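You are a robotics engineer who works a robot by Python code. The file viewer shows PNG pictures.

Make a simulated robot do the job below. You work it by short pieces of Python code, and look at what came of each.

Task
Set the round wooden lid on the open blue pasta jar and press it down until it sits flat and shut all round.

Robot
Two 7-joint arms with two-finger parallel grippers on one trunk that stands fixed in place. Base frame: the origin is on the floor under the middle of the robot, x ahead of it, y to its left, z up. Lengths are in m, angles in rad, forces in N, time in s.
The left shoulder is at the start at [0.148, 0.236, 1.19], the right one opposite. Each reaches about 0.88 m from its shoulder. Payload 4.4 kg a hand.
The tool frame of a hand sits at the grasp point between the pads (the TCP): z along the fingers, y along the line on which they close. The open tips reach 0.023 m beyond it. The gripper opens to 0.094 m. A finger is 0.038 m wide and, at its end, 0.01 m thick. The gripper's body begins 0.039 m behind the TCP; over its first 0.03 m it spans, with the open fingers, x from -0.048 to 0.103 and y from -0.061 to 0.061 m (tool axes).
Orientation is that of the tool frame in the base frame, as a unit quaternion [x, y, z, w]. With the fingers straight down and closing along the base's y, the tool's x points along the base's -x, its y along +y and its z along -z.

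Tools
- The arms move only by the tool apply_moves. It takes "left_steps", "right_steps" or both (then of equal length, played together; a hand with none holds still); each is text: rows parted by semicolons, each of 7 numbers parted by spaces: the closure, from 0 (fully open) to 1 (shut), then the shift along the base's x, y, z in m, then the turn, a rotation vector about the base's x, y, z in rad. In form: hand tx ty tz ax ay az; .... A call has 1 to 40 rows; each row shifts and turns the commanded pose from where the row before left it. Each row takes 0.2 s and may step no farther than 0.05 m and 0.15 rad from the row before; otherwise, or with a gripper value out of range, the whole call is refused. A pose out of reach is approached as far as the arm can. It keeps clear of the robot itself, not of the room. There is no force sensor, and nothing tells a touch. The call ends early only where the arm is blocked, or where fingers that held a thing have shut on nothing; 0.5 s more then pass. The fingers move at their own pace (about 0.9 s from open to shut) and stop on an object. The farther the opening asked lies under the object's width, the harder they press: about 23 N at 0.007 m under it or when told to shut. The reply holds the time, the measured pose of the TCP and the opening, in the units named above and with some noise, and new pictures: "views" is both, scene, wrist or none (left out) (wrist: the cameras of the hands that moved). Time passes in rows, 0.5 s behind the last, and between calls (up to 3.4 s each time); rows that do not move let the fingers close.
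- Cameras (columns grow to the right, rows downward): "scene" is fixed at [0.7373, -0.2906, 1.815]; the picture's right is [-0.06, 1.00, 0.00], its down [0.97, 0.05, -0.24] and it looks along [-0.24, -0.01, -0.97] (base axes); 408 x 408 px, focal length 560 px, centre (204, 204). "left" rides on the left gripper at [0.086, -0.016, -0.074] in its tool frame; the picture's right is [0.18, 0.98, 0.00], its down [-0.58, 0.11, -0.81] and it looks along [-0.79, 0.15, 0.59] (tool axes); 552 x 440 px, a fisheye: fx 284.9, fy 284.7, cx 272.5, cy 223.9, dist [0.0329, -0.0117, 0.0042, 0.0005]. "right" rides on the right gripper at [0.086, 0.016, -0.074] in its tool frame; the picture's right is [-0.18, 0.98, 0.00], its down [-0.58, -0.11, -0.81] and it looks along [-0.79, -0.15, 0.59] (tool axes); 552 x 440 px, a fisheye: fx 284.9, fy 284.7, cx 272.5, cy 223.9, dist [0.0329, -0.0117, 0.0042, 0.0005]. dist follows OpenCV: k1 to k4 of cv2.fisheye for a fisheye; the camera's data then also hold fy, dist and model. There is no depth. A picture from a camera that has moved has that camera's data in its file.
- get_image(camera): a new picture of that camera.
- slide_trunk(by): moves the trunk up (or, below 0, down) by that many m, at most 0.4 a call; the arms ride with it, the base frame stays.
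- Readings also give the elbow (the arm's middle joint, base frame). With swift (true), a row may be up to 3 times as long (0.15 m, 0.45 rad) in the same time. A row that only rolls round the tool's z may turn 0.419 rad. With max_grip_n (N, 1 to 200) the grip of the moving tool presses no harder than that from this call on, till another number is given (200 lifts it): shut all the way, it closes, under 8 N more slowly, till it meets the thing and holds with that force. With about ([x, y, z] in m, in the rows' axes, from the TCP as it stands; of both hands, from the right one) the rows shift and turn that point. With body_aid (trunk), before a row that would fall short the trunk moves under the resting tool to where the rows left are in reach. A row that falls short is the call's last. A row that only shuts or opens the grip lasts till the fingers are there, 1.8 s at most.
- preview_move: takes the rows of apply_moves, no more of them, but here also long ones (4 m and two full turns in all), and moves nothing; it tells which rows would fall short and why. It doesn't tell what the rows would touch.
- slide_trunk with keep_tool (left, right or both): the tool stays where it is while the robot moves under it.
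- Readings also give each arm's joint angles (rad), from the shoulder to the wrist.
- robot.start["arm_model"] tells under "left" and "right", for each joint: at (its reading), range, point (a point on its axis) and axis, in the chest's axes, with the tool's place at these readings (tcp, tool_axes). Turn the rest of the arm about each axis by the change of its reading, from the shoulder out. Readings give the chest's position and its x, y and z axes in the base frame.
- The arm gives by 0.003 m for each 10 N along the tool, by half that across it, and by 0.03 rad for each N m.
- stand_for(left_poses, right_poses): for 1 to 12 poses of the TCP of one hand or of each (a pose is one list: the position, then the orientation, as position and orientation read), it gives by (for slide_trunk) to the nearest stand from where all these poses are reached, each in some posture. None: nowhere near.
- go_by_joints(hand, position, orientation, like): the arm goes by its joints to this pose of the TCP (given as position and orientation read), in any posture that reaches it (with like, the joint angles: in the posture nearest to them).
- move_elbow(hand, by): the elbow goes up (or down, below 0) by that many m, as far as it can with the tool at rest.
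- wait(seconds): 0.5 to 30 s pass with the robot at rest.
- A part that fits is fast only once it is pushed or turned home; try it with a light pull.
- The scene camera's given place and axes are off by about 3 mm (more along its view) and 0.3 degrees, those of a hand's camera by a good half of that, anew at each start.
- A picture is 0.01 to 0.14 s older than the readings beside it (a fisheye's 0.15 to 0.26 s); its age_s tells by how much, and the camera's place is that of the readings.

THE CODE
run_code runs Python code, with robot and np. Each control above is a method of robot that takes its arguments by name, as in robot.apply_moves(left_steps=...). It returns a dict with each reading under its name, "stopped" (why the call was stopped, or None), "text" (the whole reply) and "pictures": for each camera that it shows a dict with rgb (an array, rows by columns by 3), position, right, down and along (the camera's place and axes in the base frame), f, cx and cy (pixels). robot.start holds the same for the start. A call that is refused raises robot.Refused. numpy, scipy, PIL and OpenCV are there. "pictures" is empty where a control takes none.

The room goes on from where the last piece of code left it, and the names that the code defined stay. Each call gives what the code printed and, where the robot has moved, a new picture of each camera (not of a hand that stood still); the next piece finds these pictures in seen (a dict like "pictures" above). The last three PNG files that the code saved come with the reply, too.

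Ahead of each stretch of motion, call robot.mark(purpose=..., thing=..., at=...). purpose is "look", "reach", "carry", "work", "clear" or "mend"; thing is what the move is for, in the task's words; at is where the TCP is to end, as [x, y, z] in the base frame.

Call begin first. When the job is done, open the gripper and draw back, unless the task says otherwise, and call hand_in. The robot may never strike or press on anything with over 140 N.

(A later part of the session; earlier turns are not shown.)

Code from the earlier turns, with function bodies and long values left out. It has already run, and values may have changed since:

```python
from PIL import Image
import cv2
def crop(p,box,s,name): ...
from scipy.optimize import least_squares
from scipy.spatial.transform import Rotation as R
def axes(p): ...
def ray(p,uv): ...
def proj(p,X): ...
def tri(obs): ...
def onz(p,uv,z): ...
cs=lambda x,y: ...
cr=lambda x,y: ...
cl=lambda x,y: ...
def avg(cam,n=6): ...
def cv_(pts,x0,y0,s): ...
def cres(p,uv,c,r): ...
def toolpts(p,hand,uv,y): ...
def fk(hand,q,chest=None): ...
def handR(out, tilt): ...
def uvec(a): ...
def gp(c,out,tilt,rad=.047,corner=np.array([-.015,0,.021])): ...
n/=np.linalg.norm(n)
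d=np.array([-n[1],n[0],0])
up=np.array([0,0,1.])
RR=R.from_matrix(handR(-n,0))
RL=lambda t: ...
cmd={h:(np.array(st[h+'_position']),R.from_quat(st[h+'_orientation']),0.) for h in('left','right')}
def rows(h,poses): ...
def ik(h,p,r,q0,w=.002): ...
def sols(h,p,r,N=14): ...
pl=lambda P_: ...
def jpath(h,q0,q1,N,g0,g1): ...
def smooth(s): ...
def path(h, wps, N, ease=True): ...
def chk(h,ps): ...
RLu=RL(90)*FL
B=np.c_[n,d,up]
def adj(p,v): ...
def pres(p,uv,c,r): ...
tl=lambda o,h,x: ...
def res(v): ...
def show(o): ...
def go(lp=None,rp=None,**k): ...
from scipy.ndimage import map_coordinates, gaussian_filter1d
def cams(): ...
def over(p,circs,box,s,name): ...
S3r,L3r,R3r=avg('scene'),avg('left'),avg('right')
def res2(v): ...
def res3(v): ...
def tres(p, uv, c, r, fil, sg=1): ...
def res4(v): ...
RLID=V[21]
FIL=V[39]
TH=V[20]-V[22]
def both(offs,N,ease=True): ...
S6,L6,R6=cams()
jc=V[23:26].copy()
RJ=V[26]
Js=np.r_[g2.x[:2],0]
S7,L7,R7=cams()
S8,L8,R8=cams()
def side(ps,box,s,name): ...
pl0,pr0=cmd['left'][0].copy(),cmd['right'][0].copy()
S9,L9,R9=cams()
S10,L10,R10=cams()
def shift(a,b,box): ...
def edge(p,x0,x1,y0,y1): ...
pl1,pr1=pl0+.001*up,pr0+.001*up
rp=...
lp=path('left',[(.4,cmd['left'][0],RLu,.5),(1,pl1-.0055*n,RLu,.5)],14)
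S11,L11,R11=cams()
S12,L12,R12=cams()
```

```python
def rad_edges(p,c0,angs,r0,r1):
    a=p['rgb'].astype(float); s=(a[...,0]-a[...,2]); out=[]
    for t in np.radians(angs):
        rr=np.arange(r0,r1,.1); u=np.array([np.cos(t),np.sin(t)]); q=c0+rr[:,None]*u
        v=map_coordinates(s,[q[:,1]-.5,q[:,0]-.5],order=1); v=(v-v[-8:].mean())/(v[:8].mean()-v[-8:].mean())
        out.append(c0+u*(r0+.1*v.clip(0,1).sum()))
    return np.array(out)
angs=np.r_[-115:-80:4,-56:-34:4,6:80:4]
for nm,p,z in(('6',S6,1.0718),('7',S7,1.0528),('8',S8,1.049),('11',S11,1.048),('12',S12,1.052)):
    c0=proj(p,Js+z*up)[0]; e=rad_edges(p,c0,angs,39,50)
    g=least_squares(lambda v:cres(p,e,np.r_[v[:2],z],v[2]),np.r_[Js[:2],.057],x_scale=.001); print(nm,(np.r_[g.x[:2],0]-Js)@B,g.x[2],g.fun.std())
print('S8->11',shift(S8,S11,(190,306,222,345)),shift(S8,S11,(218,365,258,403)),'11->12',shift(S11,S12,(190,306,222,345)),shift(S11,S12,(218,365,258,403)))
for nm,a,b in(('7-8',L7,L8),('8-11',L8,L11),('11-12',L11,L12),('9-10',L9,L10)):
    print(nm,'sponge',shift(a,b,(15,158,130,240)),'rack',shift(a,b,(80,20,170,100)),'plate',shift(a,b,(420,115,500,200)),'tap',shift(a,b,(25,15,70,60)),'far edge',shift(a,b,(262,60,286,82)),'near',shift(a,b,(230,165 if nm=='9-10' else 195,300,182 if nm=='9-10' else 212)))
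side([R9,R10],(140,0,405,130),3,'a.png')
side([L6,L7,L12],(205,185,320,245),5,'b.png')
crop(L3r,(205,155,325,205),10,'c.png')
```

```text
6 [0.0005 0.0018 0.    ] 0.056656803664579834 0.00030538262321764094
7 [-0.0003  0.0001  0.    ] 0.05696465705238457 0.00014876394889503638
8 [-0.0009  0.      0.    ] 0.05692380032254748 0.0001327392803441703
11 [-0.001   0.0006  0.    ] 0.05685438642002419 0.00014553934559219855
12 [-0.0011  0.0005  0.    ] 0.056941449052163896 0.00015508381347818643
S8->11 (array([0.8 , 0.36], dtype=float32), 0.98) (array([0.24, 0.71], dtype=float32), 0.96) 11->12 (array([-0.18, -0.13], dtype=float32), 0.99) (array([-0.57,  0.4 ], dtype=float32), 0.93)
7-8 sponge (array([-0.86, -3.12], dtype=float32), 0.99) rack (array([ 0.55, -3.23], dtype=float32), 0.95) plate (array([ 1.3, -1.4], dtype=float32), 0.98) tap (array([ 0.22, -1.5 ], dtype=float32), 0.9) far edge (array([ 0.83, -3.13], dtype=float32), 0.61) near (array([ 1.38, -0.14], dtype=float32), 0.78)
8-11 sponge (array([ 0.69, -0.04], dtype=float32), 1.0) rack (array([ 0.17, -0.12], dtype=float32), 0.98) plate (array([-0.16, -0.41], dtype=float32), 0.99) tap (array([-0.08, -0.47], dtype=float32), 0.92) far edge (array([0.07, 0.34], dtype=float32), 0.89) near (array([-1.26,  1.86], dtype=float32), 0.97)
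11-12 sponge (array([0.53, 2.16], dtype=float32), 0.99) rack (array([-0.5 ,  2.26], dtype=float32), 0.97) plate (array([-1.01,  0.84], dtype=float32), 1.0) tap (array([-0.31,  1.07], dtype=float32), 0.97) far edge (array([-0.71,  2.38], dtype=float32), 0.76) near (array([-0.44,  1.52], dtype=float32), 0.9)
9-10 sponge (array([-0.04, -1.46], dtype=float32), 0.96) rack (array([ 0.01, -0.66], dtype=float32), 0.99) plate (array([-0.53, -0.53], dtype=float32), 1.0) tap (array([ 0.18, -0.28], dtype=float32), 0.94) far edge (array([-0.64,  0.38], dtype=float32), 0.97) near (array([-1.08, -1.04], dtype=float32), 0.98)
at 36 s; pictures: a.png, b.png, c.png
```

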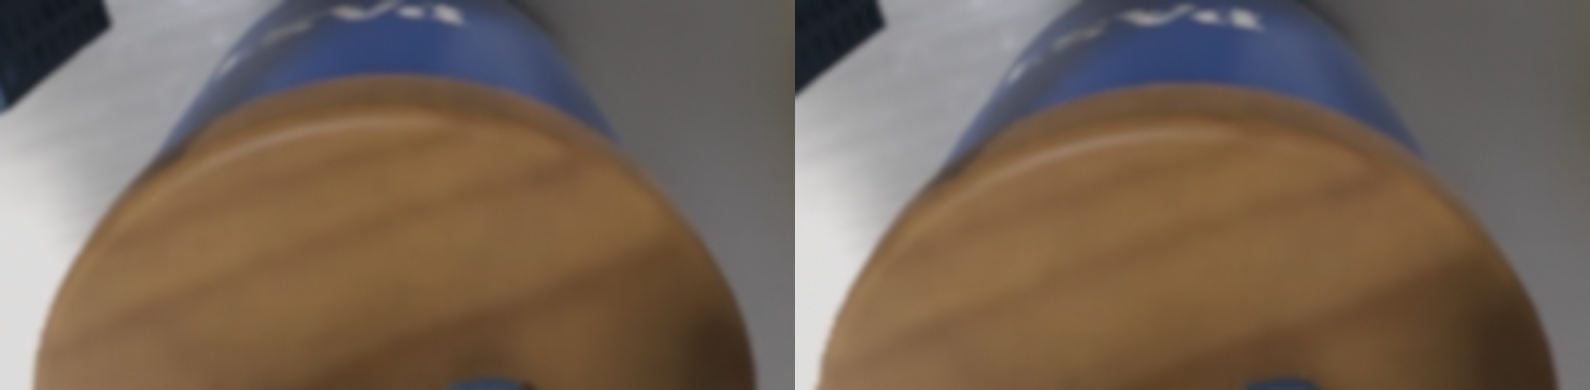

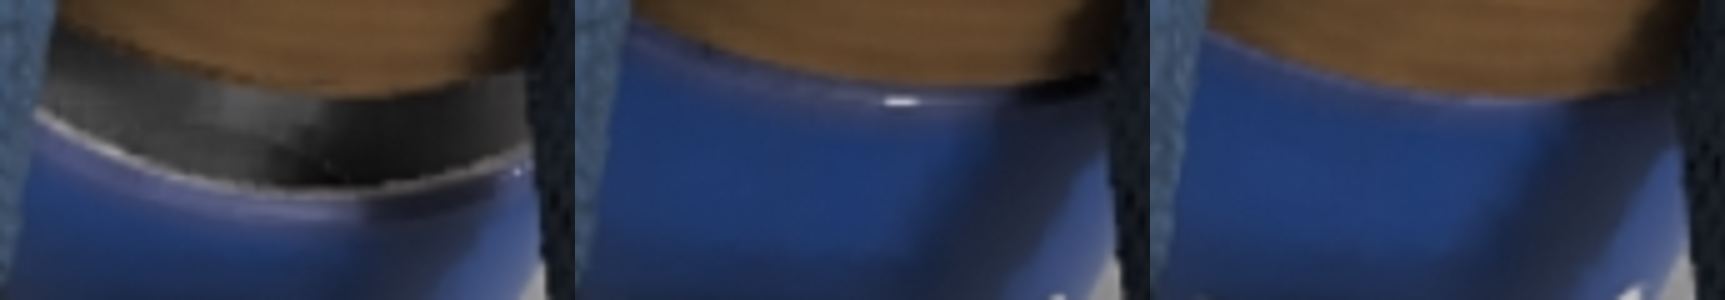

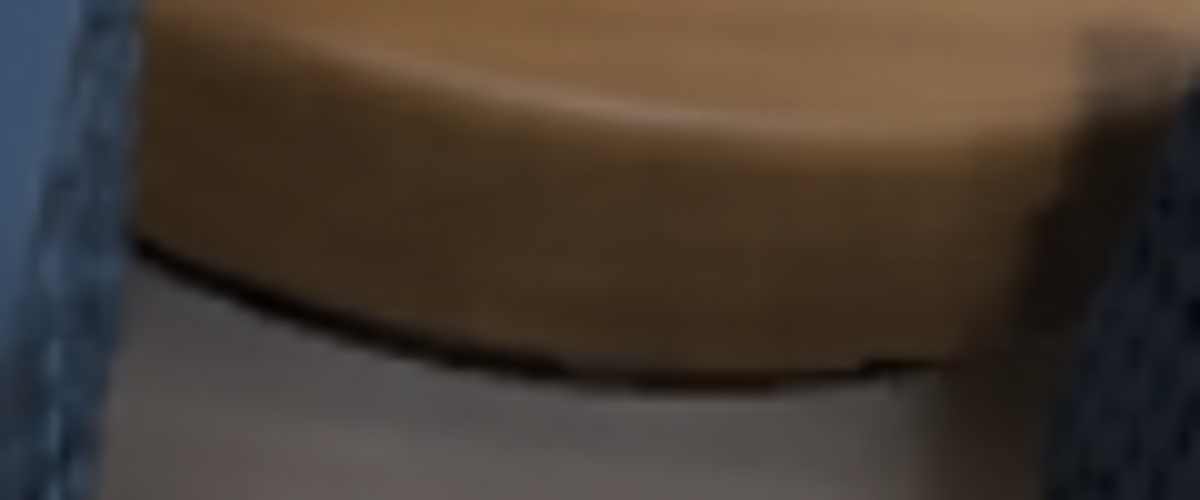

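```python
corr2=.0008*n-.0003*d
robot.mark(purpose='mend',thing='round wooden lid',at=(cmd['right'][0]+corr2-.005*up).tolist())
o13=go(*both([(1,.016*up+corr2)],4))
S13,L13,R13=cams()
o14=go(*both([(1,-.021*up)],7))
S14,L14,R14=cams()
for nm,p,z in(('13',S13,1.068),('14',S14,1.049)):
    c0=proj(p,Js+z*up)[0]; e=rad_edges(p,c0,angs,39,50)
    g=least_squares(lambda v:cres(p,e,np.r_[v[:2],z],v[2]),np.r_[Js[:2],.057],x_scale=.001); print(nm,(np.r_[g.x[:2],0]-Js)@B,g.x[2],g.fun.std())
side([L13,L11,L14],(200,160,325,270),4,'a.png')
print('text',shift(L11,L14,(212,238,232,253)),shift(L11,L14,(285,237,307,256)),'lid edge',edge(L11,250,295,192,215),edge(L14,250,295,192,215),'sponge',shift(L11,L14,(15,168,125,235)),'rack',shift(L11,L14,(80,20,170,100)),'right cam rack',shift(R11,R14,(470,120,545,230)))
```

```text
stopped None t 37.5
left [ 0.6995 -0.2262  1.0725] err n,d,z [-0.0042 -0.0008 -0.    ] rot [-0.0003  0.0045  0.0015] w 0.0467 [1.656, 0.382, -1.365, 1.496, -0.297, -0.674, -1.395]
right [ 0.7936 -0.3206  1.0771] err n,d,z [ 0.0051 -0.0001  0.0006] rot [-0.0043 -0.0105 -0.0021] w 0.0822 [1.707, 1.012, -1.222, 1.066, -1.531, 1.637, -1.916]
stopped None t 39.4
left [ 0.6997 -0.2252  1.0536] err n,d,z [-0.0048  0.      0.0021] rot [-0.0017 -0.0069  0.002 ] w 0.0475 [1.611, 0.363, -1.36, 1.473, -0.367, -0.663, -1.372]
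right [ 0.7931 -0.3215  1.0638] err n,d,z [ 0.0054 -0.001   0.0083] rot [-0.0185 -0.0077 -0.0066] w 0.0823 [1.691, 1.0, -1.227, 1.052, -1.536, 1.632, -1.918]
13 [-0.0001  0.0002  0.    ] 0.05678691124796568 0.00019099186037677647
14 [-0.0012  0.0007  0.    ] 0.05726868887838112 0.00028286286523618174
text (array([-0.8 ,  1.72], dtype=float32), 1.0) (array([-0.92,  1.83], dtype=float32), 0.99) lid edge 204.22725134510583 200.5356451935428 sponge (array([-0.26,  1.12], dtype=float32), 0.98) rack (array([0.16, 2.15], dtype=float32), 0.98) right cam rack (array([ 0.15, -5.59], dtype=float32), 0.92)
at 39 s; pictures: scene, right, left, a.png
```

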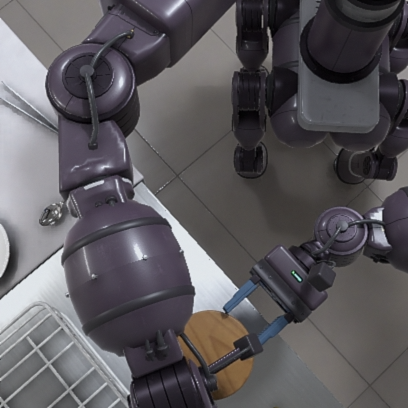

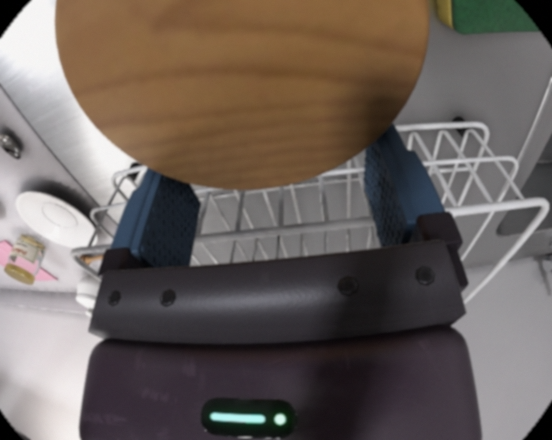

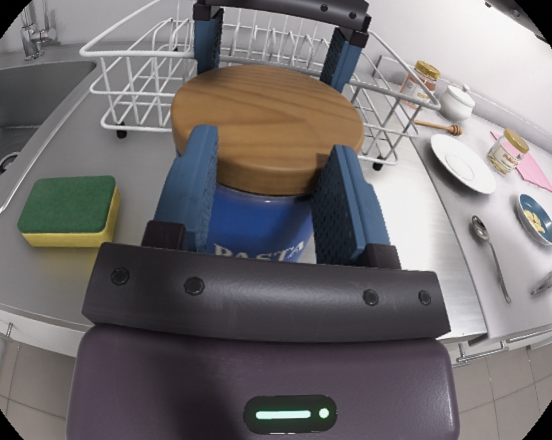

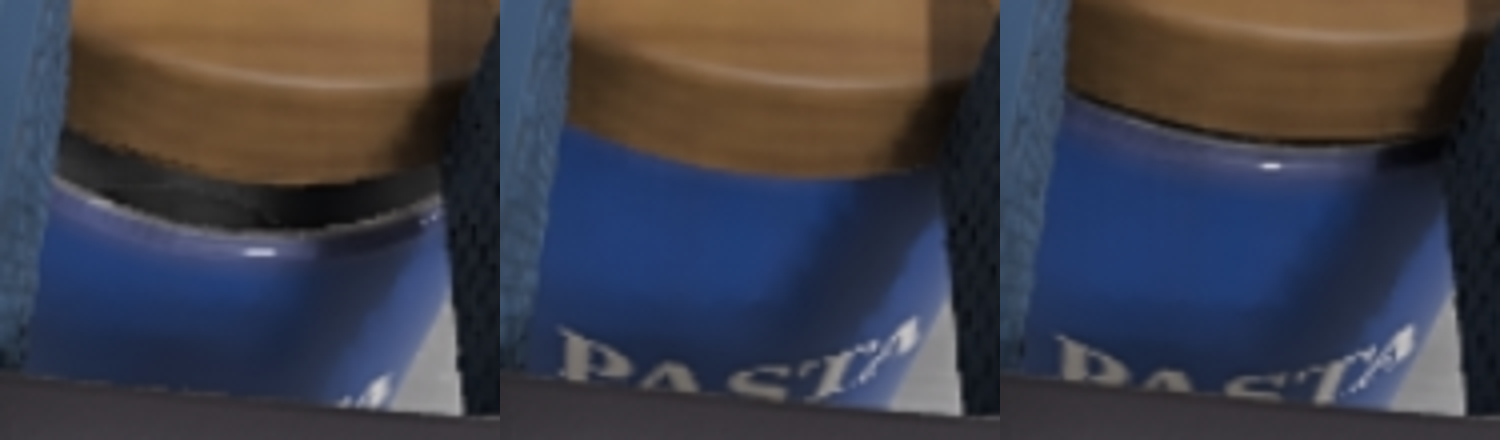

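```python
def gam(p,g=.6):
    q=dict(p); q['rgb']=(255*(p['rgb']/255.)**g).astype(np.uint8); return q
crop(gam(L14),(205,170,325,215),12,'a.png')
side([gam(L11),gam(L14)],(160,50,375,190),4,'b.png')
# camera poses from the fixed background, relative to picture 11
gr=lambda p:cv2.cvtColor(p['rgb'],cv2.COLOR_RGB2GRAY)
mask=np.zeros((440,552),np.uint8); mask[15:250,15:140]=1; mask[10:150,100:168]=1; mask[45:230,385:540]=1; mask[230:320,460:540]=1
p0=cv2.goodFeaturesToTrack(gr(L11),150,.03,6,mask=mask)
Ls={'6':L6,'7':L7,'8':L8,'9':L9,'10':L10,'11':L11,'12':L12,'13':L13,'14':L14}
def track(p):
    q,s,e=cv2.calcOpticalFlowPyrLK(gr(L11),gr(p),p0,None,winSize=(13,13),maxLevel=3); b,s2,e2=cv2.calcOpticalFlowPyrLK(gr(p),gr(L11),q,None,winSize=(13,13),maxLevel=3)
    ok=(s[:,0]>0)&(np.linalg.norm(b-p0,axis=2)[:,0]<.3); return q[:,0]+.5,ok
T={k:track(p) for k,p in Ls.items()}; print({k:int(v[1].sum()) for k,v in T.items()})
PP=dict(Ls)
for it in range(4):
    X=np.zeros((len(p0),3)); good=np.zeros(len(p0),bool)
    for i in range(len(p0)):
        ks=[k for k in Ls if T[k][1][i]]
        if len(ks)>=7 and('13' in ks or '6' in ks):
            X[i],e=tri([(PP[k],T[k][0][i]) for k in ks]); good[i]=np.abs(e).max()<(4 if it==0 else 1.)
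    for k,p in Ls.items():
        m=good&T[k][1]
        f=least_squares(lambda v:np.r_[(proj(adj(p,v),X[m])-T[k][0][m]).ravel()/.3,v/np.r_[[.001]*3,[.004]*3]],np.zeros(6),x_scale=.001,loss='soft_l1'); PP[k]=adj(p,f.x)
print(good.sum())
for k in Ls: print(k,(PP[k]['position']-Js)@B,(Ls[k]['position']-Js)@B)
```

```text
{'6': 96, '7': 149, '8': 150, '9': 115, '10': 118, '11': 150, '12': 147, '13': 105, '14': 148}
85
6 [-0.1491  0.0134  1.1611] [-0.148   0.0132  1.1601]
7 [-0.1497  0.013   1.1422] [-0.1501  0.0122  1.1414]
8 [-0.1506  0.0127  1.1384] [-0.1495  0.0129  1.1383]
9 [-0.1705  0.0138  1.1383] [-0.1713  0.0135  1.1375]
10 [-0.1719  0.0132  1.138 ] [-0.173   0.013   1.1385]
11 [-0.1506  0.0133  1.1393] [-0.1507  0.0138  1.1405]
12 [-0.1501  0.0136  1.1422] [-0.1503  0.0144  1.1436]
13 [-0.1496  0.0123  1.1578] [-0.1496  0.0129  1.1585]
14 [-0.1514  0.013   1.1396] [-0.1507  0.0123  1.1383]
at 39 s; pictures: a.png, b.png
```

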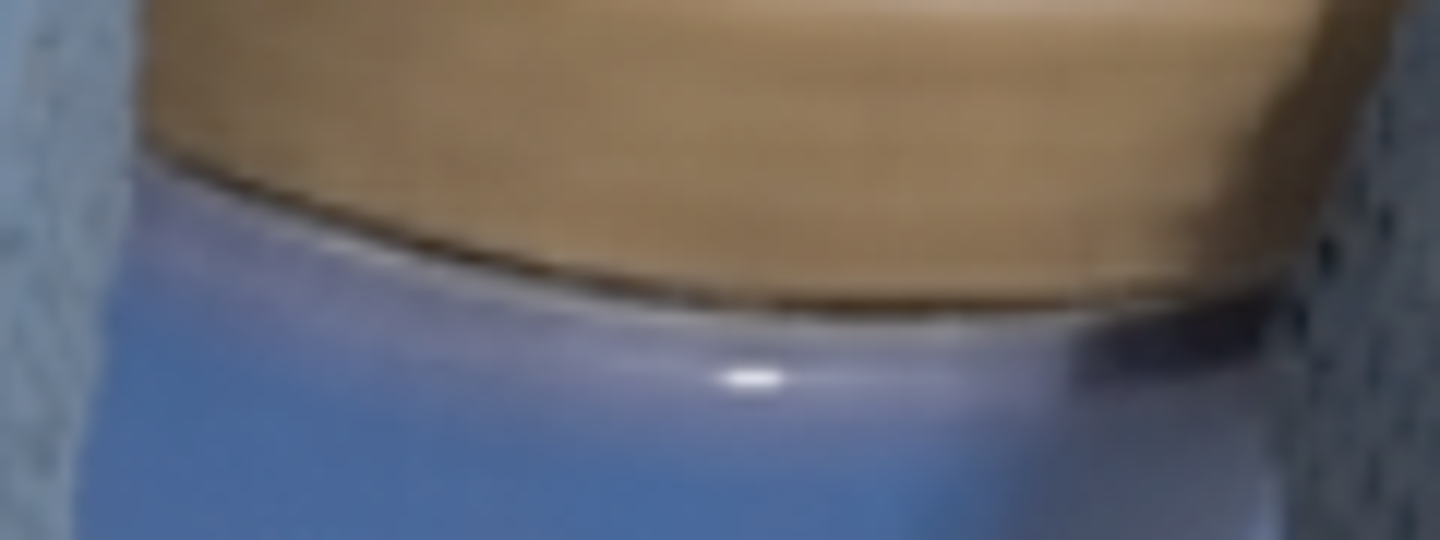

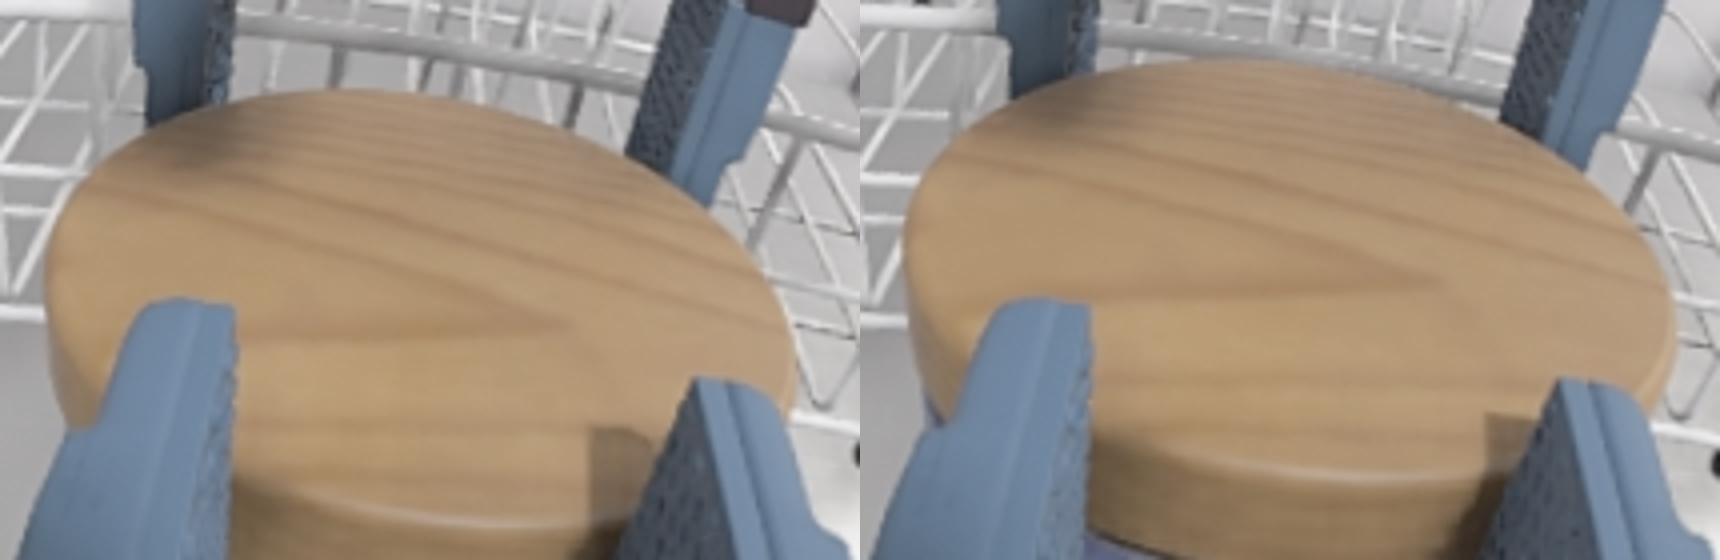

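```python
def lidM(v): return R.from_rotvec(v[3]*n+v[4]*d).as_matrix()@B
def sil(p,v,ts,bottom=False):
    M=lidM(v); c=Js+B@v[:3]; u=np.c_[np.cos(ts),np.sin(ts),0*ts]@M.T; z=M[:,2]
    if bottom: return c-TH*z+RLID*u
    X=c-FIL*z+(RLID-FIL)*u; tg=np.cross(z,u); w=np.cross(tg,X-p['position']); w/=np.linalg.norm(w,axis=1)[:,None]
    w*=np.sign((w*(u+z)).sum(1))[:,None]; return X+FIL*w
def find(p,v,ts,bottom=False,W=4):
    Q=proj(p,sil(p,v,ts,bottom)); Tn=proj(p,sil(p,v,ts+.01,bottom))-Q; Nn=np.c_[Tn[:,1],-Tn[:,0]]; Nn/=np.linalg.norm(Nn,axis=1)[:,None]
    Nn*=np.sign((Nn*(Q-proj(p,Js+B@v[:3]))).sum(1))[:,None]
    a=p['rgb'].astype(float); s=a[...,0]-a[...,2]; rr=np.arange(-W,W,.1); E=[]
    for q,u in zip(Q,Nn):
        x=q+rr[:,None]*u; y=map_coordinates(s,[x[:,1]-.5,x[:,0]-.5],order=1); y=(y-y[-8:].mean())/(y[:8].mean()-y[-8:].mean()+1e-6); E.append(q+u*(-W+.1*y.clip(0,1).sum()))
    return np.array(E),Nn
tF=np.radians(np.arange(-110,111,4.)); tB=np.radians(np.arange(160,196,2.))
tS=np.radians(np.r_[62:128:4,172:190:4,220:248:4].astype(float))
Ss={'6':S6,'7':S7,'8':S8,'11':S11,'12':S12,'13':S13,'14':S14}
def fitlid(l,s,z,tF=tF,tB=tB):
    v=np.array([0,0,z,0,0,-.002])
    for W in(8,5,3.5):
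        vl=lambda v:v+np.array([0,v[5],0,0,0,0])
        ob=[(l,tF,False,vl),(l,tB,True,vl)]+([(s,tS,False,lambda v:v)] if s else [])
        E=[find(p,m(v),t,b,min(W,4) if p is s else W) for p,t,b,m in ob]
        f=least_squares(lambda v:np.concatenate([((proj(p,sil(p,m(v),t,b))-e)*N).sum(1) for (p,t,b,m),(e,N) in zip(ob,E)]+[[(v[5]+.002)/.002]]),v,x_scale=.001,loss='soft_l1',f_scale=.3); v=f.x
    return v,np.median(np.abs(f.fun))
# two letter corners on the jar
def oncyl(p,uv,c,r):
    dd=ray(p,uv); o=p['position']-c; a=(dd[:,:2]**2).sum(1); b=dd[:,:2]@o[:2]; t=(-b-np.sqrt(b*b-a*(o[:2]@o[:2]-r*r)))/a; return p['position']+dd*t[:,None]
uu,vv=np.meshgrid(np.arange(213,304.),np.arange(238,255.)); uv=np.c_[uu.ravel(),vv.ravel()]+.5
XT=oncyl(PP['11'],uv,Js,.0555); ok=np.isfinite(XT[:,0]); XT=XT[ok]; uv=uv[ok]
sm=lambda p:cv2.GaussianBlur(p['rgb'][...,0].astype(np.float32),(0,0),1.)
smp=lambda a,q:map_coordinates(a,[q[:,1]-.5,q[:,0]-.5],order=1).astype(float)
I0=smp(sm(L11),uv)
def fitjar(p):
    a=sm(p); q=proj(p,XT); m=(q[:,1]<254+(q[:,0]-213)*.07)&(q[:,0]>(218 if p['position']@n-Js@n<-.16 else 212))
    f=least_squares(lambda v:smp(a,proj(p,R.from_rotvec(v[2]*.01*up).apply(XT[m]-Js)+Js+(v[0]*n+v[1]*d)*.001))-I0[m],np.zeros(3)+.01,diff_step=None,jac='3-point',loss='soft_l1',f_scale=5); return f.x
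for k,z in(('6',1.0718),('7',1.053),('8',1.049),('9',1.049),('10',1.048),('11',1.048),('12',1.051),('13',1.067),('14',1.056)):
    v,e=fitlid(PP[k],Ss.get(k),z); print(k,'lid n,d mm',(v[:2]*1e3).round(1),'z %.4f'%v[2],'tilt',v[3:5].round(3),round(v[5]*1e3,1),round(e,2),'jar mm',fitjar(PP[k]).round(1) if k not in('6','13') else '')
```

```text
code36:28: RuntimeWarning: invalid value encountered in sqrt
  dd=ray(p,uv); o=p['position']-c; a=(dd[:,:2]**2).sum(1); b=dd[:,:2]@o[:2]; t=(-b-np.sqrt(b*b-a*(o[:2]@o[:2]-r*r)))/a; return p['position']+dd*t[:,None]
6 lid n,d mm [-0.1  1.6] z 1.0726 tilt [ 0.002 -0.016] -3.5 0.26 jar mm 
7 lid n,d mm [-0.3 -0.1] z 1.0542 tilt [ 0.001 -0.005] -2.3 0.09 jar mm [-0.1 -0.7 -0.8]
8 lid n,d mm [-1.  -0.2] z 1.0505 tilt [ 0.002 -0.007] -2.3 0.12 jar mm [ 0.2 -0.8 -1. ]
9 lid n,d mm [-0.8 -0. ] z 1.0506 tilt [-0.003 -0.002] -2.0 0.09 jar mm [ 1.4 -1.1 -1.6]
10 lid n,d mm [-0.6 -0.4] z 1.0494 tilt [-0.001 -0.004] -2.0 0.08 jar mm [ 1.5 -0.9 -1.5]
11 lid n,d mm [-1.2  0.4] z 1.0492 tilt [-0.002 -0.01 ] -2.5 0.1 jar mm [-0. -0. -0.]
12 lid n,d mm [-1.1  0.4] z 1.0520 tilt [-0.002 -0.01 ] -2.5 0.08 jar mm [-0.1  0.  -0.1]
13 lid n,d mm [-0.7  0.1] z 1.0676 tilt [-0.002 -0.024] -2.9 0.21 jar mm 
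14 lid n,d mm [-1.3  0.4] z 1.0574 tilt [-0.032 -0.021] -2.5 0.13 jar mm [-0.1 -0.   0.1]
at 39 s; pictures: none, as the robot has not moved
```

```python
c3=-.0003*n+.0008*d
pl,pr=cmd['left'][0],cmd['right'][0]
robot.mark(purpose='mend',thing='round wooden lid',at=(pr+c3+.004*up).tolist())
lp=[(pl+c3*a+z*up,RLu,.5) for a,z in((0,.001),(.2,.0025),(.7,.0042),(1,.005),(1,.0042),(1,.0025),(1,.0008),(1,-.0008),(1,-.002))]
rp=[(pr+c3*a+z*up,RR,.18) for a,z in((0,.003),(.2,.007),(.7,.010),(1,.011),(1,.0102),(1,.0085),(1,.0068),(1,.0052),(1,.004))]
o15=go(lp,rp)
def refine(p):
    q,ok=track(p); m=good&ok
    return adj(p,least_squares(lambda v:np.r_[(proj(adj(p,v),X[m])-q[m]).ravel()/.3,v/np.r_[[.001]*3,[.004]*3]],np.zeros(6),x_scale=.001,loss='soft_l1').x)
def report(l,s,z):
    l=refine(l); v,e=fitlid(l,s,z); print('lid n,d mm',(v[:2]*1e3).round(1),'z %.4f'%v[2],'tilt',v[3:5].round(3),round(e,2),'jar mm',fitjar(l).round(1),'cam',(l['position']-Js)@B)
S15,L15,R15=cams(); report(L15,S15,1.053)
side([L11,L15],(200,160,325,270),6,'a.png')
```

```text
stopped None t 41.5
left [ 0.7009 -0.2257  1.0506] err n,d,z [-0.0033 -0.0003  0.0011] rot [0.0008 0.0019 0.0015] w 0.0474 [1.611, 0.367, -1.361, 1.475, -0.363, -0.665, -1.377]
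right [ 0.7934 -0.3202  1.0612] err n,d,z [ 0.005  -0.0007  0.0017] rot [-0.0021 -0.0052 -0.0111] w 0.0825 [1.684, 1.007, -1.222, 1.072, -1.536, 1.614, -1.904]
lid n,d mm [-1.3  1.7] z 1.0565 tilt [-0.052 -0.024] 0.14 jar mm [ 0.1 -0.3 -0.2] cam [-0.1507  0.0139  1.1379]
at 42 s; pictures: scene, right, left, a.png
```

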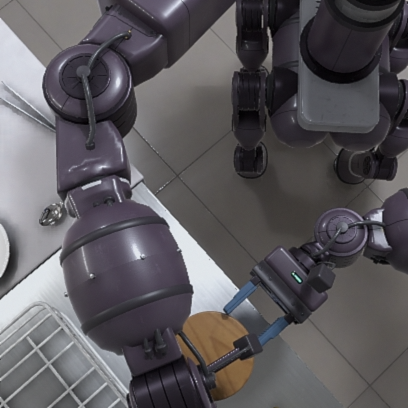

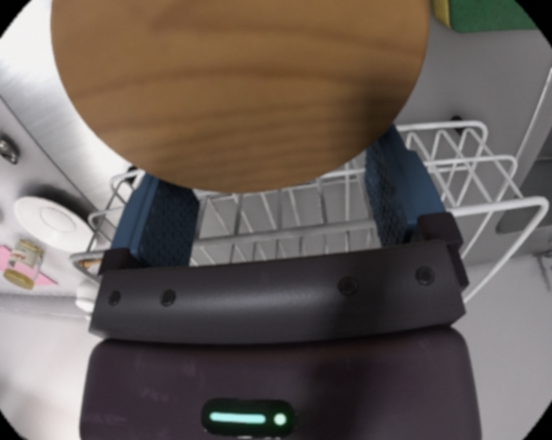

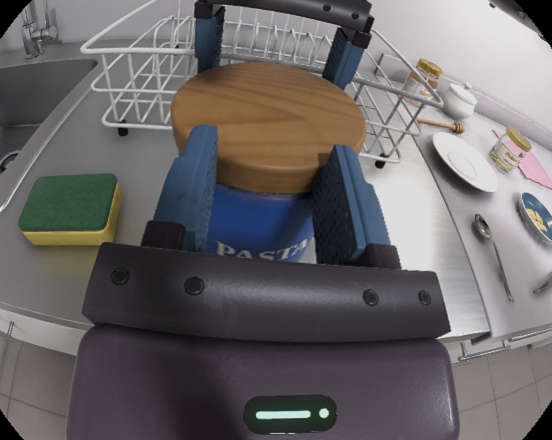

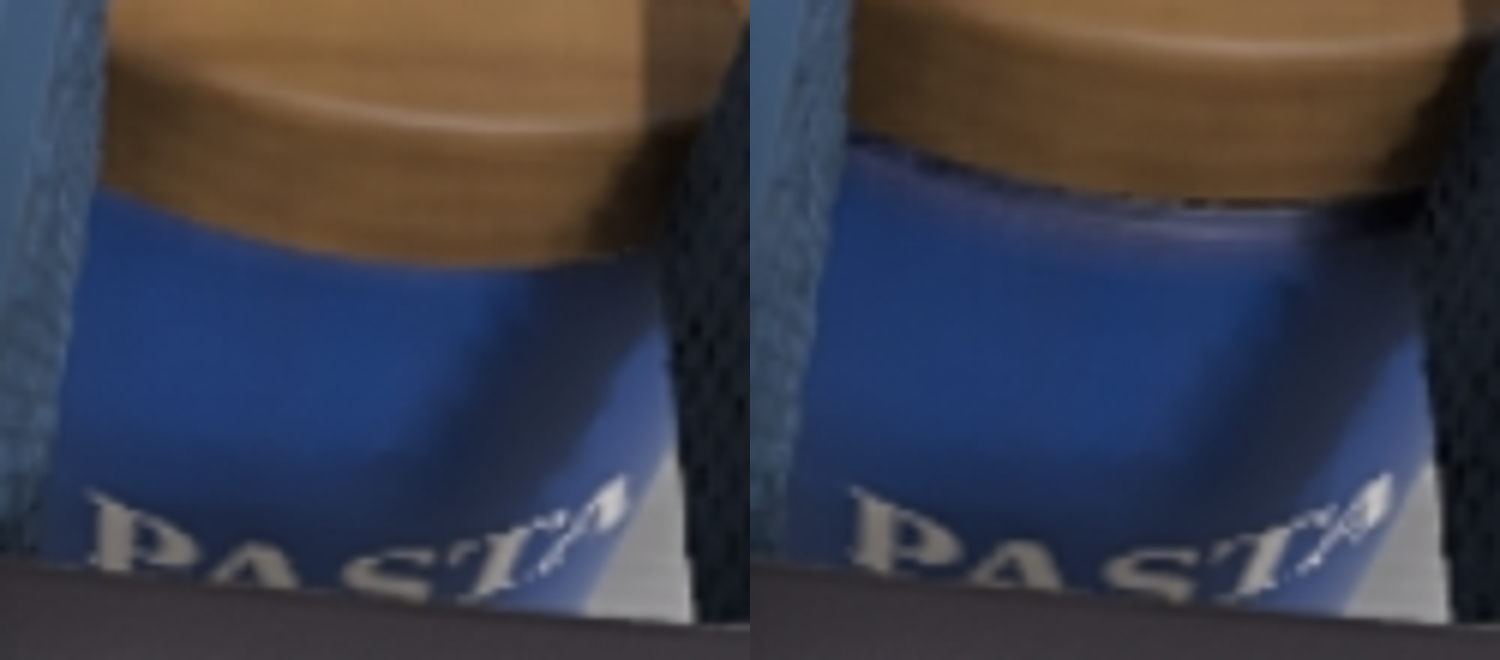

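```python
def prof_edges(s,Q,Nn,W):
    rr=np.arange(-W,W,.1); E=[]
    for q,u in zip(Q,Nn):
        x=q+rr[:,None]*u; y=smp(s,x); y=(y-y[-8:].mean())/(y[:8].mean()-y[-8:].mean()+1e-6); E.append(q+u*(-W+.1*y.clip(0,1).sum()))
    return np.array(E)
def jsil(p,c,r,zs,sg):
    o=(p['position']-c)*[1,1,0]; Dd=np.linalg.norm(o); u=R.from_rotvec(sg*np.arccos(r/Dd)*up).apply(o/Dd); return proj(p,c+r*u+zs[:,None]*up)
for nm,p,z in(('R9',R9,1.0506),('R10',R10,1.0494)):
    tt=np.radians(np.r_[55:115:3,-115:-55:3].astype(float)); tb=np.radians(np.arange(150,211,3.))
    v=np.array([0,0,z,0,0])
    for W in(8,5,5):
        ob=[(tt,False),(tb,True)]; E=[find(p,v,t,b,W) for t,b in ob]
        f=least_squares(lambda w:np.concatenate([((proj(p,sil(p,np.r_[w,0,0],t,b))-e)*N).sum(1) for (t,b),(e,N) in zip(ob,E)]),v[:3],x_scale=.001,loss='soft_l1'); v=np.r_[f.x,0,0]
    zs=np.arange(.965,1.01,.003); w=np.array([0,.055])
    for W in(6,5,5):
        E=[]
        for sg in(1,-1):
            c=Js+v[0]*n+w[0]*d; Q=jsil(p,c,w[1],zs,sg); Tn=jsil(p,c,w[1],zs+.001,sg)-Q; Nn=np.c_[Tn[:,1],-Tn[:,0]]; Nn/=np.linalg.norm(Nn,axis=1)[:,None]
            E.append((prof_edges(p['rgb'][...,2].astype(float)-p['rgb'][...,0],Q,Nn,W),Nn))
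        w=least_squares(lambda w:np.concatenate([((jsil(p,Js+v[0]*n+w[0]*d,w[1],zs,sg)-e)*N).sum(1) for sg,(e,N) in zip((1,-1),E)]),w,x_scale=.001,loss='soft_l1').x
    print(nm,'lid',v[:3],'jar d,r',w)
over(gam(R10),[(Js+v[0]*n+v[1]*d+z*up,.055,(255,255,0)) for z in(1.02,1.0,.98,.96)],(140,0,405,130),5,'a.png')
over(gam(PP['6']),[(jc,RJ,(255,0,0))],(205,190,320,240),12,'b.png')
crop(gam(S15),(160,295,270,408),9,'c.png')
```

```text
R9 lid [ 0.0019 -0.0001  1.0516] jar d,r [0.0005 0.0532]
R10 lid [ 0.0004 -0.0013  1.0507] jar d,r [-0.0001  0.0534]
at 42 s; pictures: a.png, b.png, c.png
```

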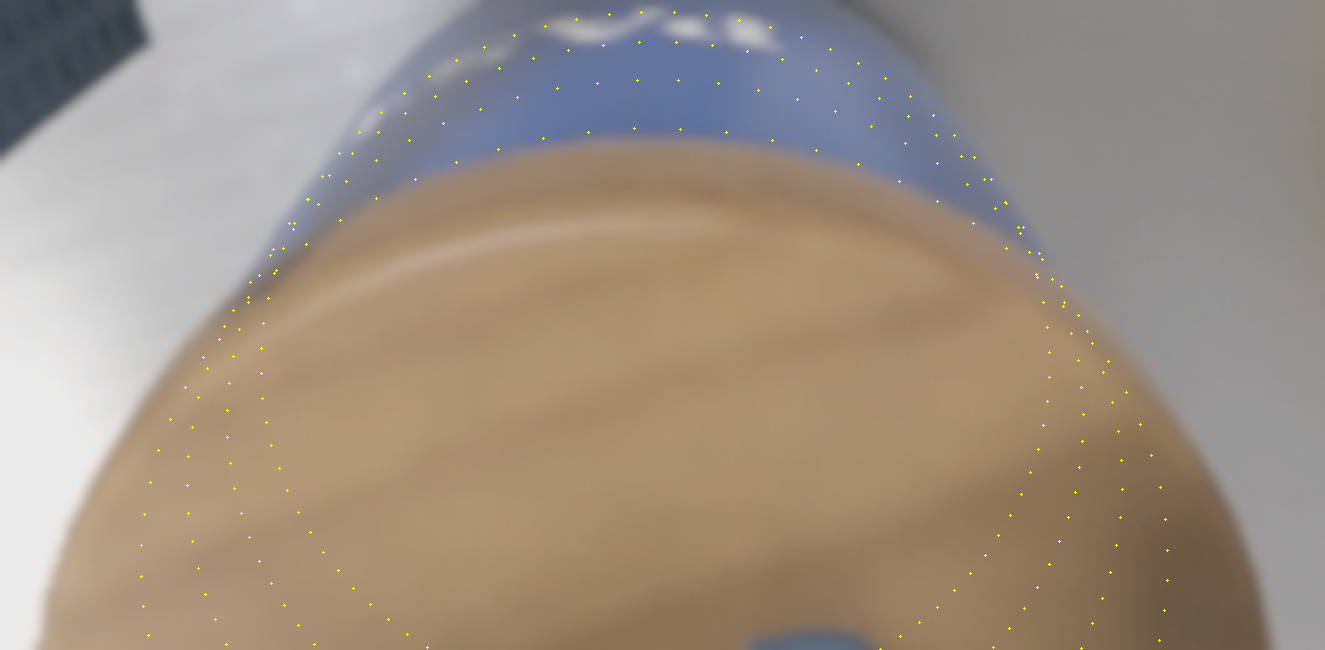

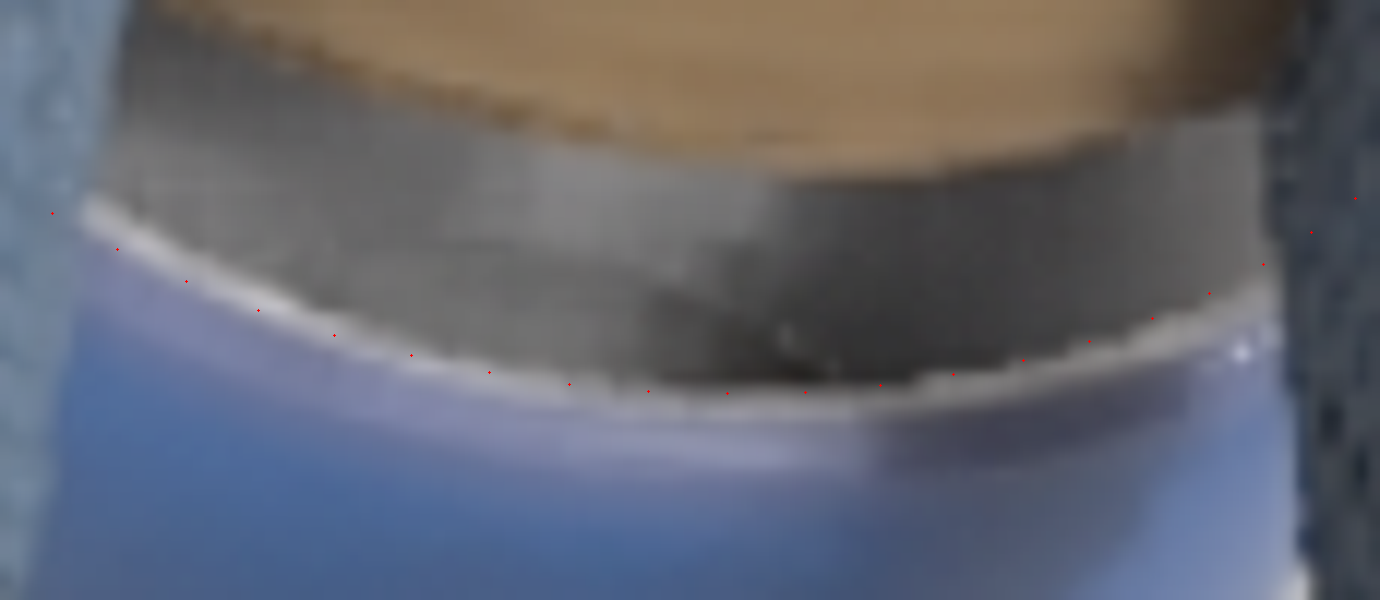

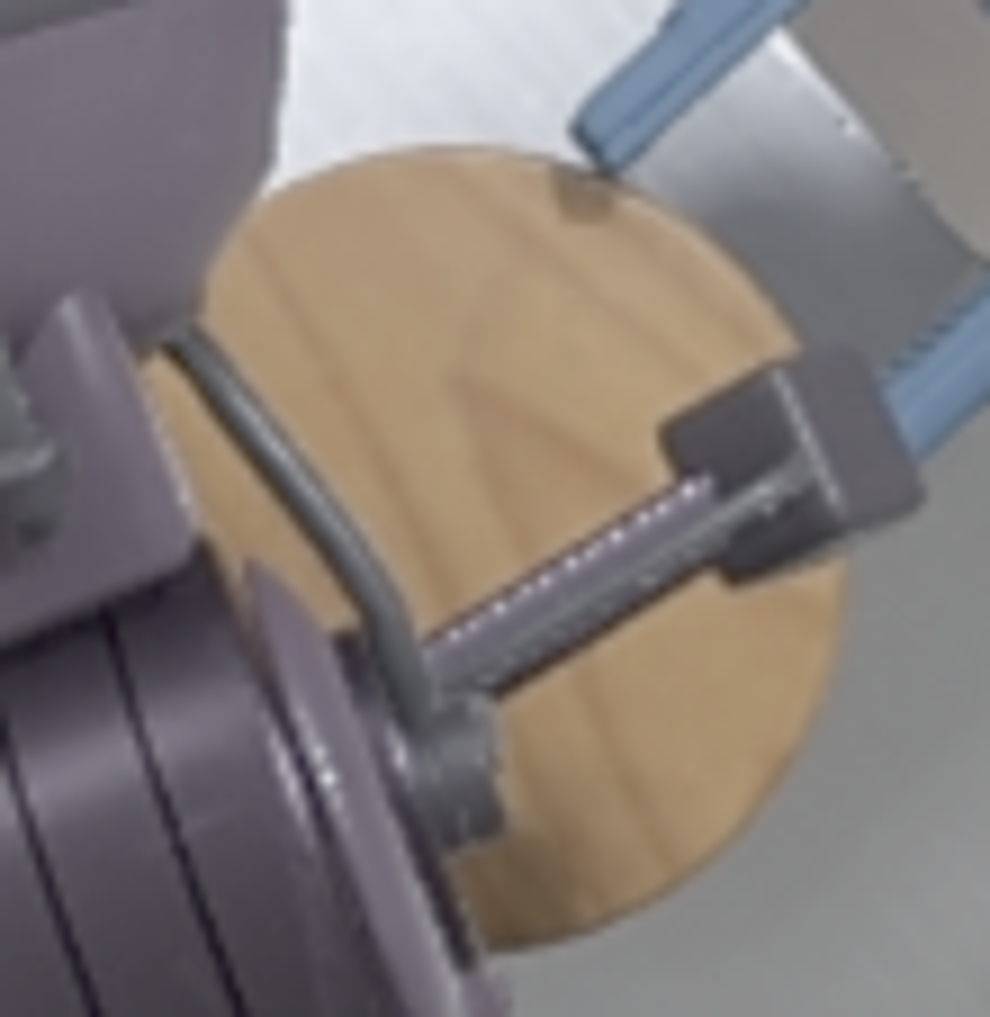

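```python
piv=Js+1.031*up
def rigid(steps):
    out=[]
    for h in('left','right'):
        p,r,g=cmd[h]; out.append([(piv+R.from_rotvec(a*n).apply(p-piv)+y*d+z*up,R.from_rotvec(a*n)*r,g) for y,z,a in steps])
    return out
lp,rp=rigid([(0,.0015,0),(.0008,.0026,0),(.002,.0026,.004),(.0025,.0026,.012),(.0025,.0018,.024),(.0023,.0005,.036),(.002,-.001,.044),(.0018,-.002,.048)])
robot.mark(purpose='mend',thing='round wooden lid',at=rp[-1][0].tolist())
o16=go(lp,rp)
S16,L16,R16=cams(); report(L16,S16,1.054)
side([L11,L16],(200,160,325,270),6,'a.png')
```

```text
stopped None t 43.5
left [ 0.7014 -0.2246  1.0471] err n,d,z [-0.0037 -0.     -0.0004] rot [-0.0018 -0.0006  0.0028] w 0.0473 [1.614, 0.368, -1.377, 1.473, -0.379, -0.668, -1.396]
right [ 0.7929 -0.3187  1.0585] err n,d,z [ 0.0035 -0.0005  0.001 ] rot [-0.0011 -0.0084 -0.0042] w 0.0825 [1.665, 1.025, -1.204, 1.101, -1.531, 1.569, -1.902]
lid n,d mm [-1.   2.6] z 1.0530 tilt [-0.004 -0.011] 0.08 jar mm [ 0.2  1.7 -0.2] cam [-0.1506  0.0115  1.1352]
at 43 s; pictures: scene, right, left, a.png
```

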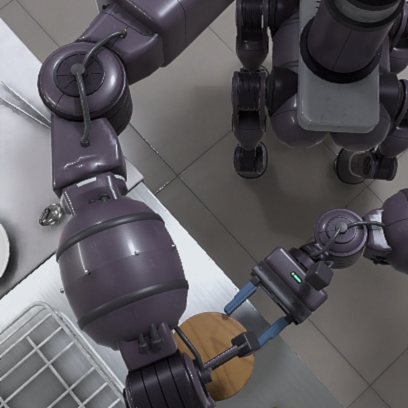

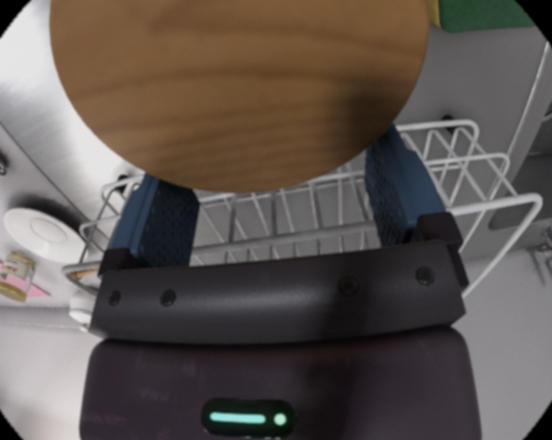

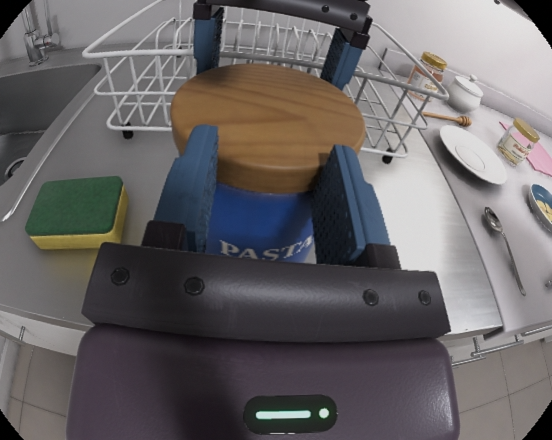

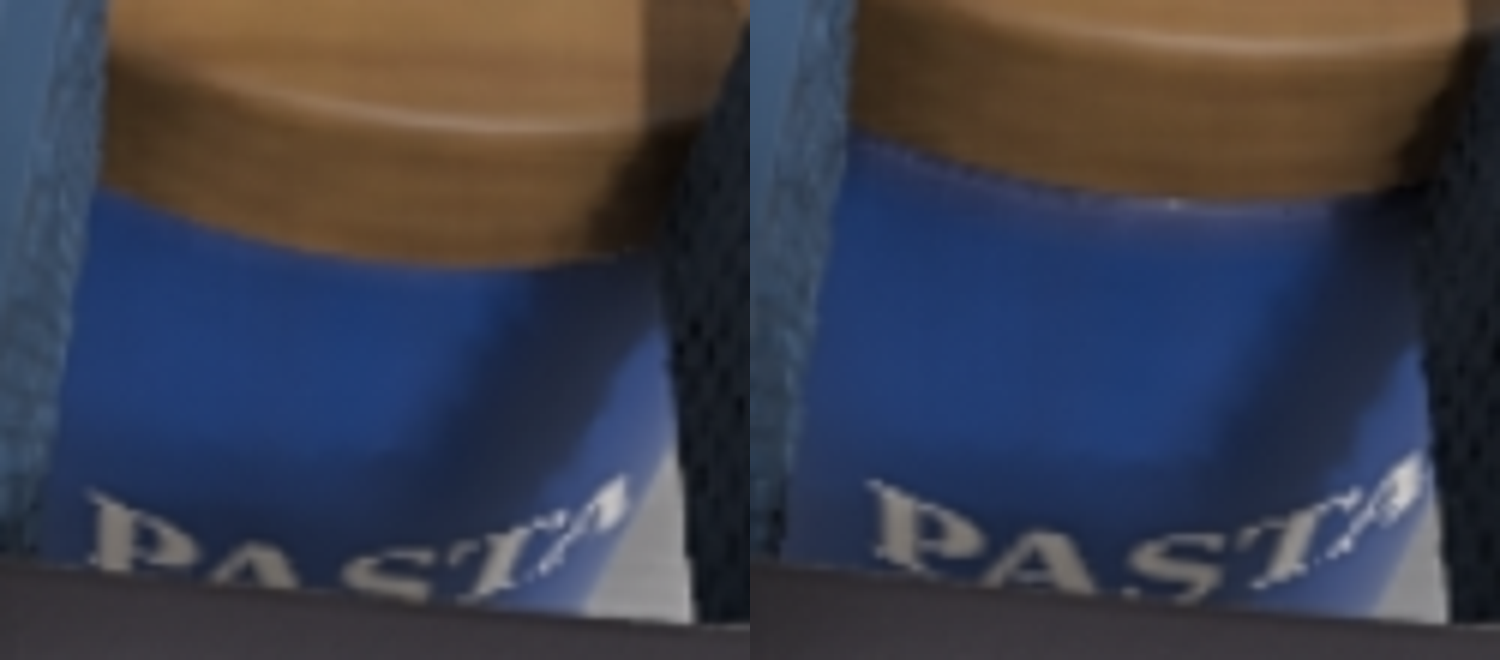

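```python
Jn=Js-.0008*n+.0024*d
(pl,rl,_),(pr,rr_,_)=cmd['left'],cmd['right']
lp=[(pl-a*n+b*up,rl,.5) for a,b in((0,-.0015),(0,-.0027),(0,-.0027),(.0015,-.0027),(.003,-.0027),(.0046,-.0027),(.009,-.002),(.016,-.001),(.022,0))]
rp=[(pr+a*n+b*up,rr_,g) for a,b,g in((0,-.0015,.18),(0,-.0027,.18),(0,-.0027,.155),(.0015,-.0027,.12),(.003,-.0027,.08),(.0046,-.0025,0),(.006,-.001,0),(.007,.006,0),(.006,.017,0))]
robot.mark(purpose='mend',thing='round wooden lid',at=(Jn+1.078*up).tolist())
sv=dict(cmd); cmd['left'],cmd['right']=lp[-1],rp[-1]
RLs=R.from_rotvec(-np.pi/2*n)*RLu
lp+=path('left',[(1,Jn-.105*n+.01*d+1.0485*up,RLs,.5)],10)
rp+=path('right',[(.15,Jn+.056*n+1.084*up,RR,0),(.42,Jn+.036*n+1.092*up,RR,.35),(.78,Jn+.005*n+1.088*up,RR,.8),(1,Jn+1.078*up,RR,.8)],10)
cmd.update(sv)
o17=go(lp,rp)
S17,L17,R17=cams()
def level(p,c,W=.075,H=.03,s=10000):
    o=(c-p['position'])*[1,1,0]; o/=np.linalg.norm(o); r=np.cross(o,up)
    a,b=np.meshgrid(np.arange(-W,W,1/s),np.arange(H,-H,-1/s)); q=proj(p,c+a.reshape(-1,1)*r+b.reshape(-1,1)*up).reshape(*a.shape,2).astype(np.float32)-.5
    return cv2.remap(p['rgb'],q[...,0],q[...,1],cv2.INTER_CUBIC)
Image.fromarray(level(L17,Jn+1.0325*up,H=.04)).save('a.png'); print((L17['position']-Jn)@B)
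```

```text
Traceback (most recent call last):
  File "code40", line 12, in <module>
    o17=go(lp,rp)
  File "code18", line 13, in go
    o=robot.apply_moves(**a,**k)
Refused: row 13 steps farther than a row can; nothing moved
at 43 s; pictures: scene
```

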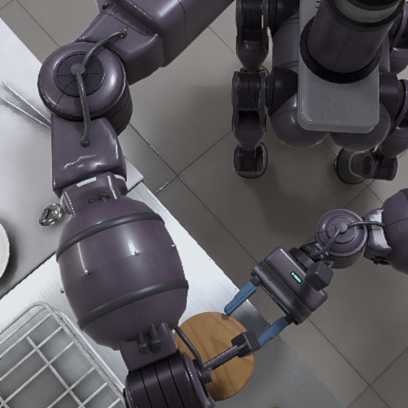

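```python
lp,rp=lp[:9],rp[:9]
sv=dict(cmd); cmd['left'],cmd['right']=lp[-1],rp[-1]
lp+=path('left',[(1,Jn-.105*n+.01*d+1.0485*up,RLs,.5)],15)
rp+=path('right',[(.15,Jn+.056*n+1.084*up,RR,0),(.42,Jn+.036*n+1.092*up,RR,.35),(.78,Jn+.005*n+1.088*up,RR,.8),(1,Jn+1.078*up,RR,.8)],15)
cmd.update(sv); print(chk('left',lp))
o17=go(lp,rp)
S17,L17,R17=cams()
def level(p,c,W=.075,H=.03,s=10000):
    o=(c-p['position'])*[1,1,0]; o/=np.linalg.norm(o); r=np.cross(o,up)
    a,b=np.meshgrid(np.arange(-W,W,1/s),np.arange(H,-H,-1/s)); q=proj(p,c+a.reshape(-1,1)*r+b.reshape(-1,1)*up).reshape(*a.shape,2).astype(np.float32)-.5
    return cv2.remap(p['rgb'],q[...,0],q[...,1],cv2.INTER_CUBIC)
Image.fromarray(level(L17,Jn+1.0325*up,H=.04)).save('a.png'); print((L17['position']-Jn)@B)
```

```text
(np.float64(0.007071647615655067), np.float64(0.14283228101518228))
stopped None t 48.5
left [ 0.6861 -0.1941  1.0493] err n,d,z [ 0.0002 -0.0003  0.0008] rot [ 0.0011  0.0026 -0.004 ] w 0.0459 [1.183, 0.234, -0.834, 1.592, -0.108, -0.567, -0.679]
right [ 0.7539 -0.2759  1.0802] err n,d,z [0.0011 0.0005 0.0022] rot [ 0.0015 -0.0037  0.0005] w 0.0191 [1.689, 1.063, -1.196, 1.311, -1.51, 1.639, -1.724]
[-0.1806  0.0952  1.0344]
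at 49 s; pictures: scene, right, left, a.png
```

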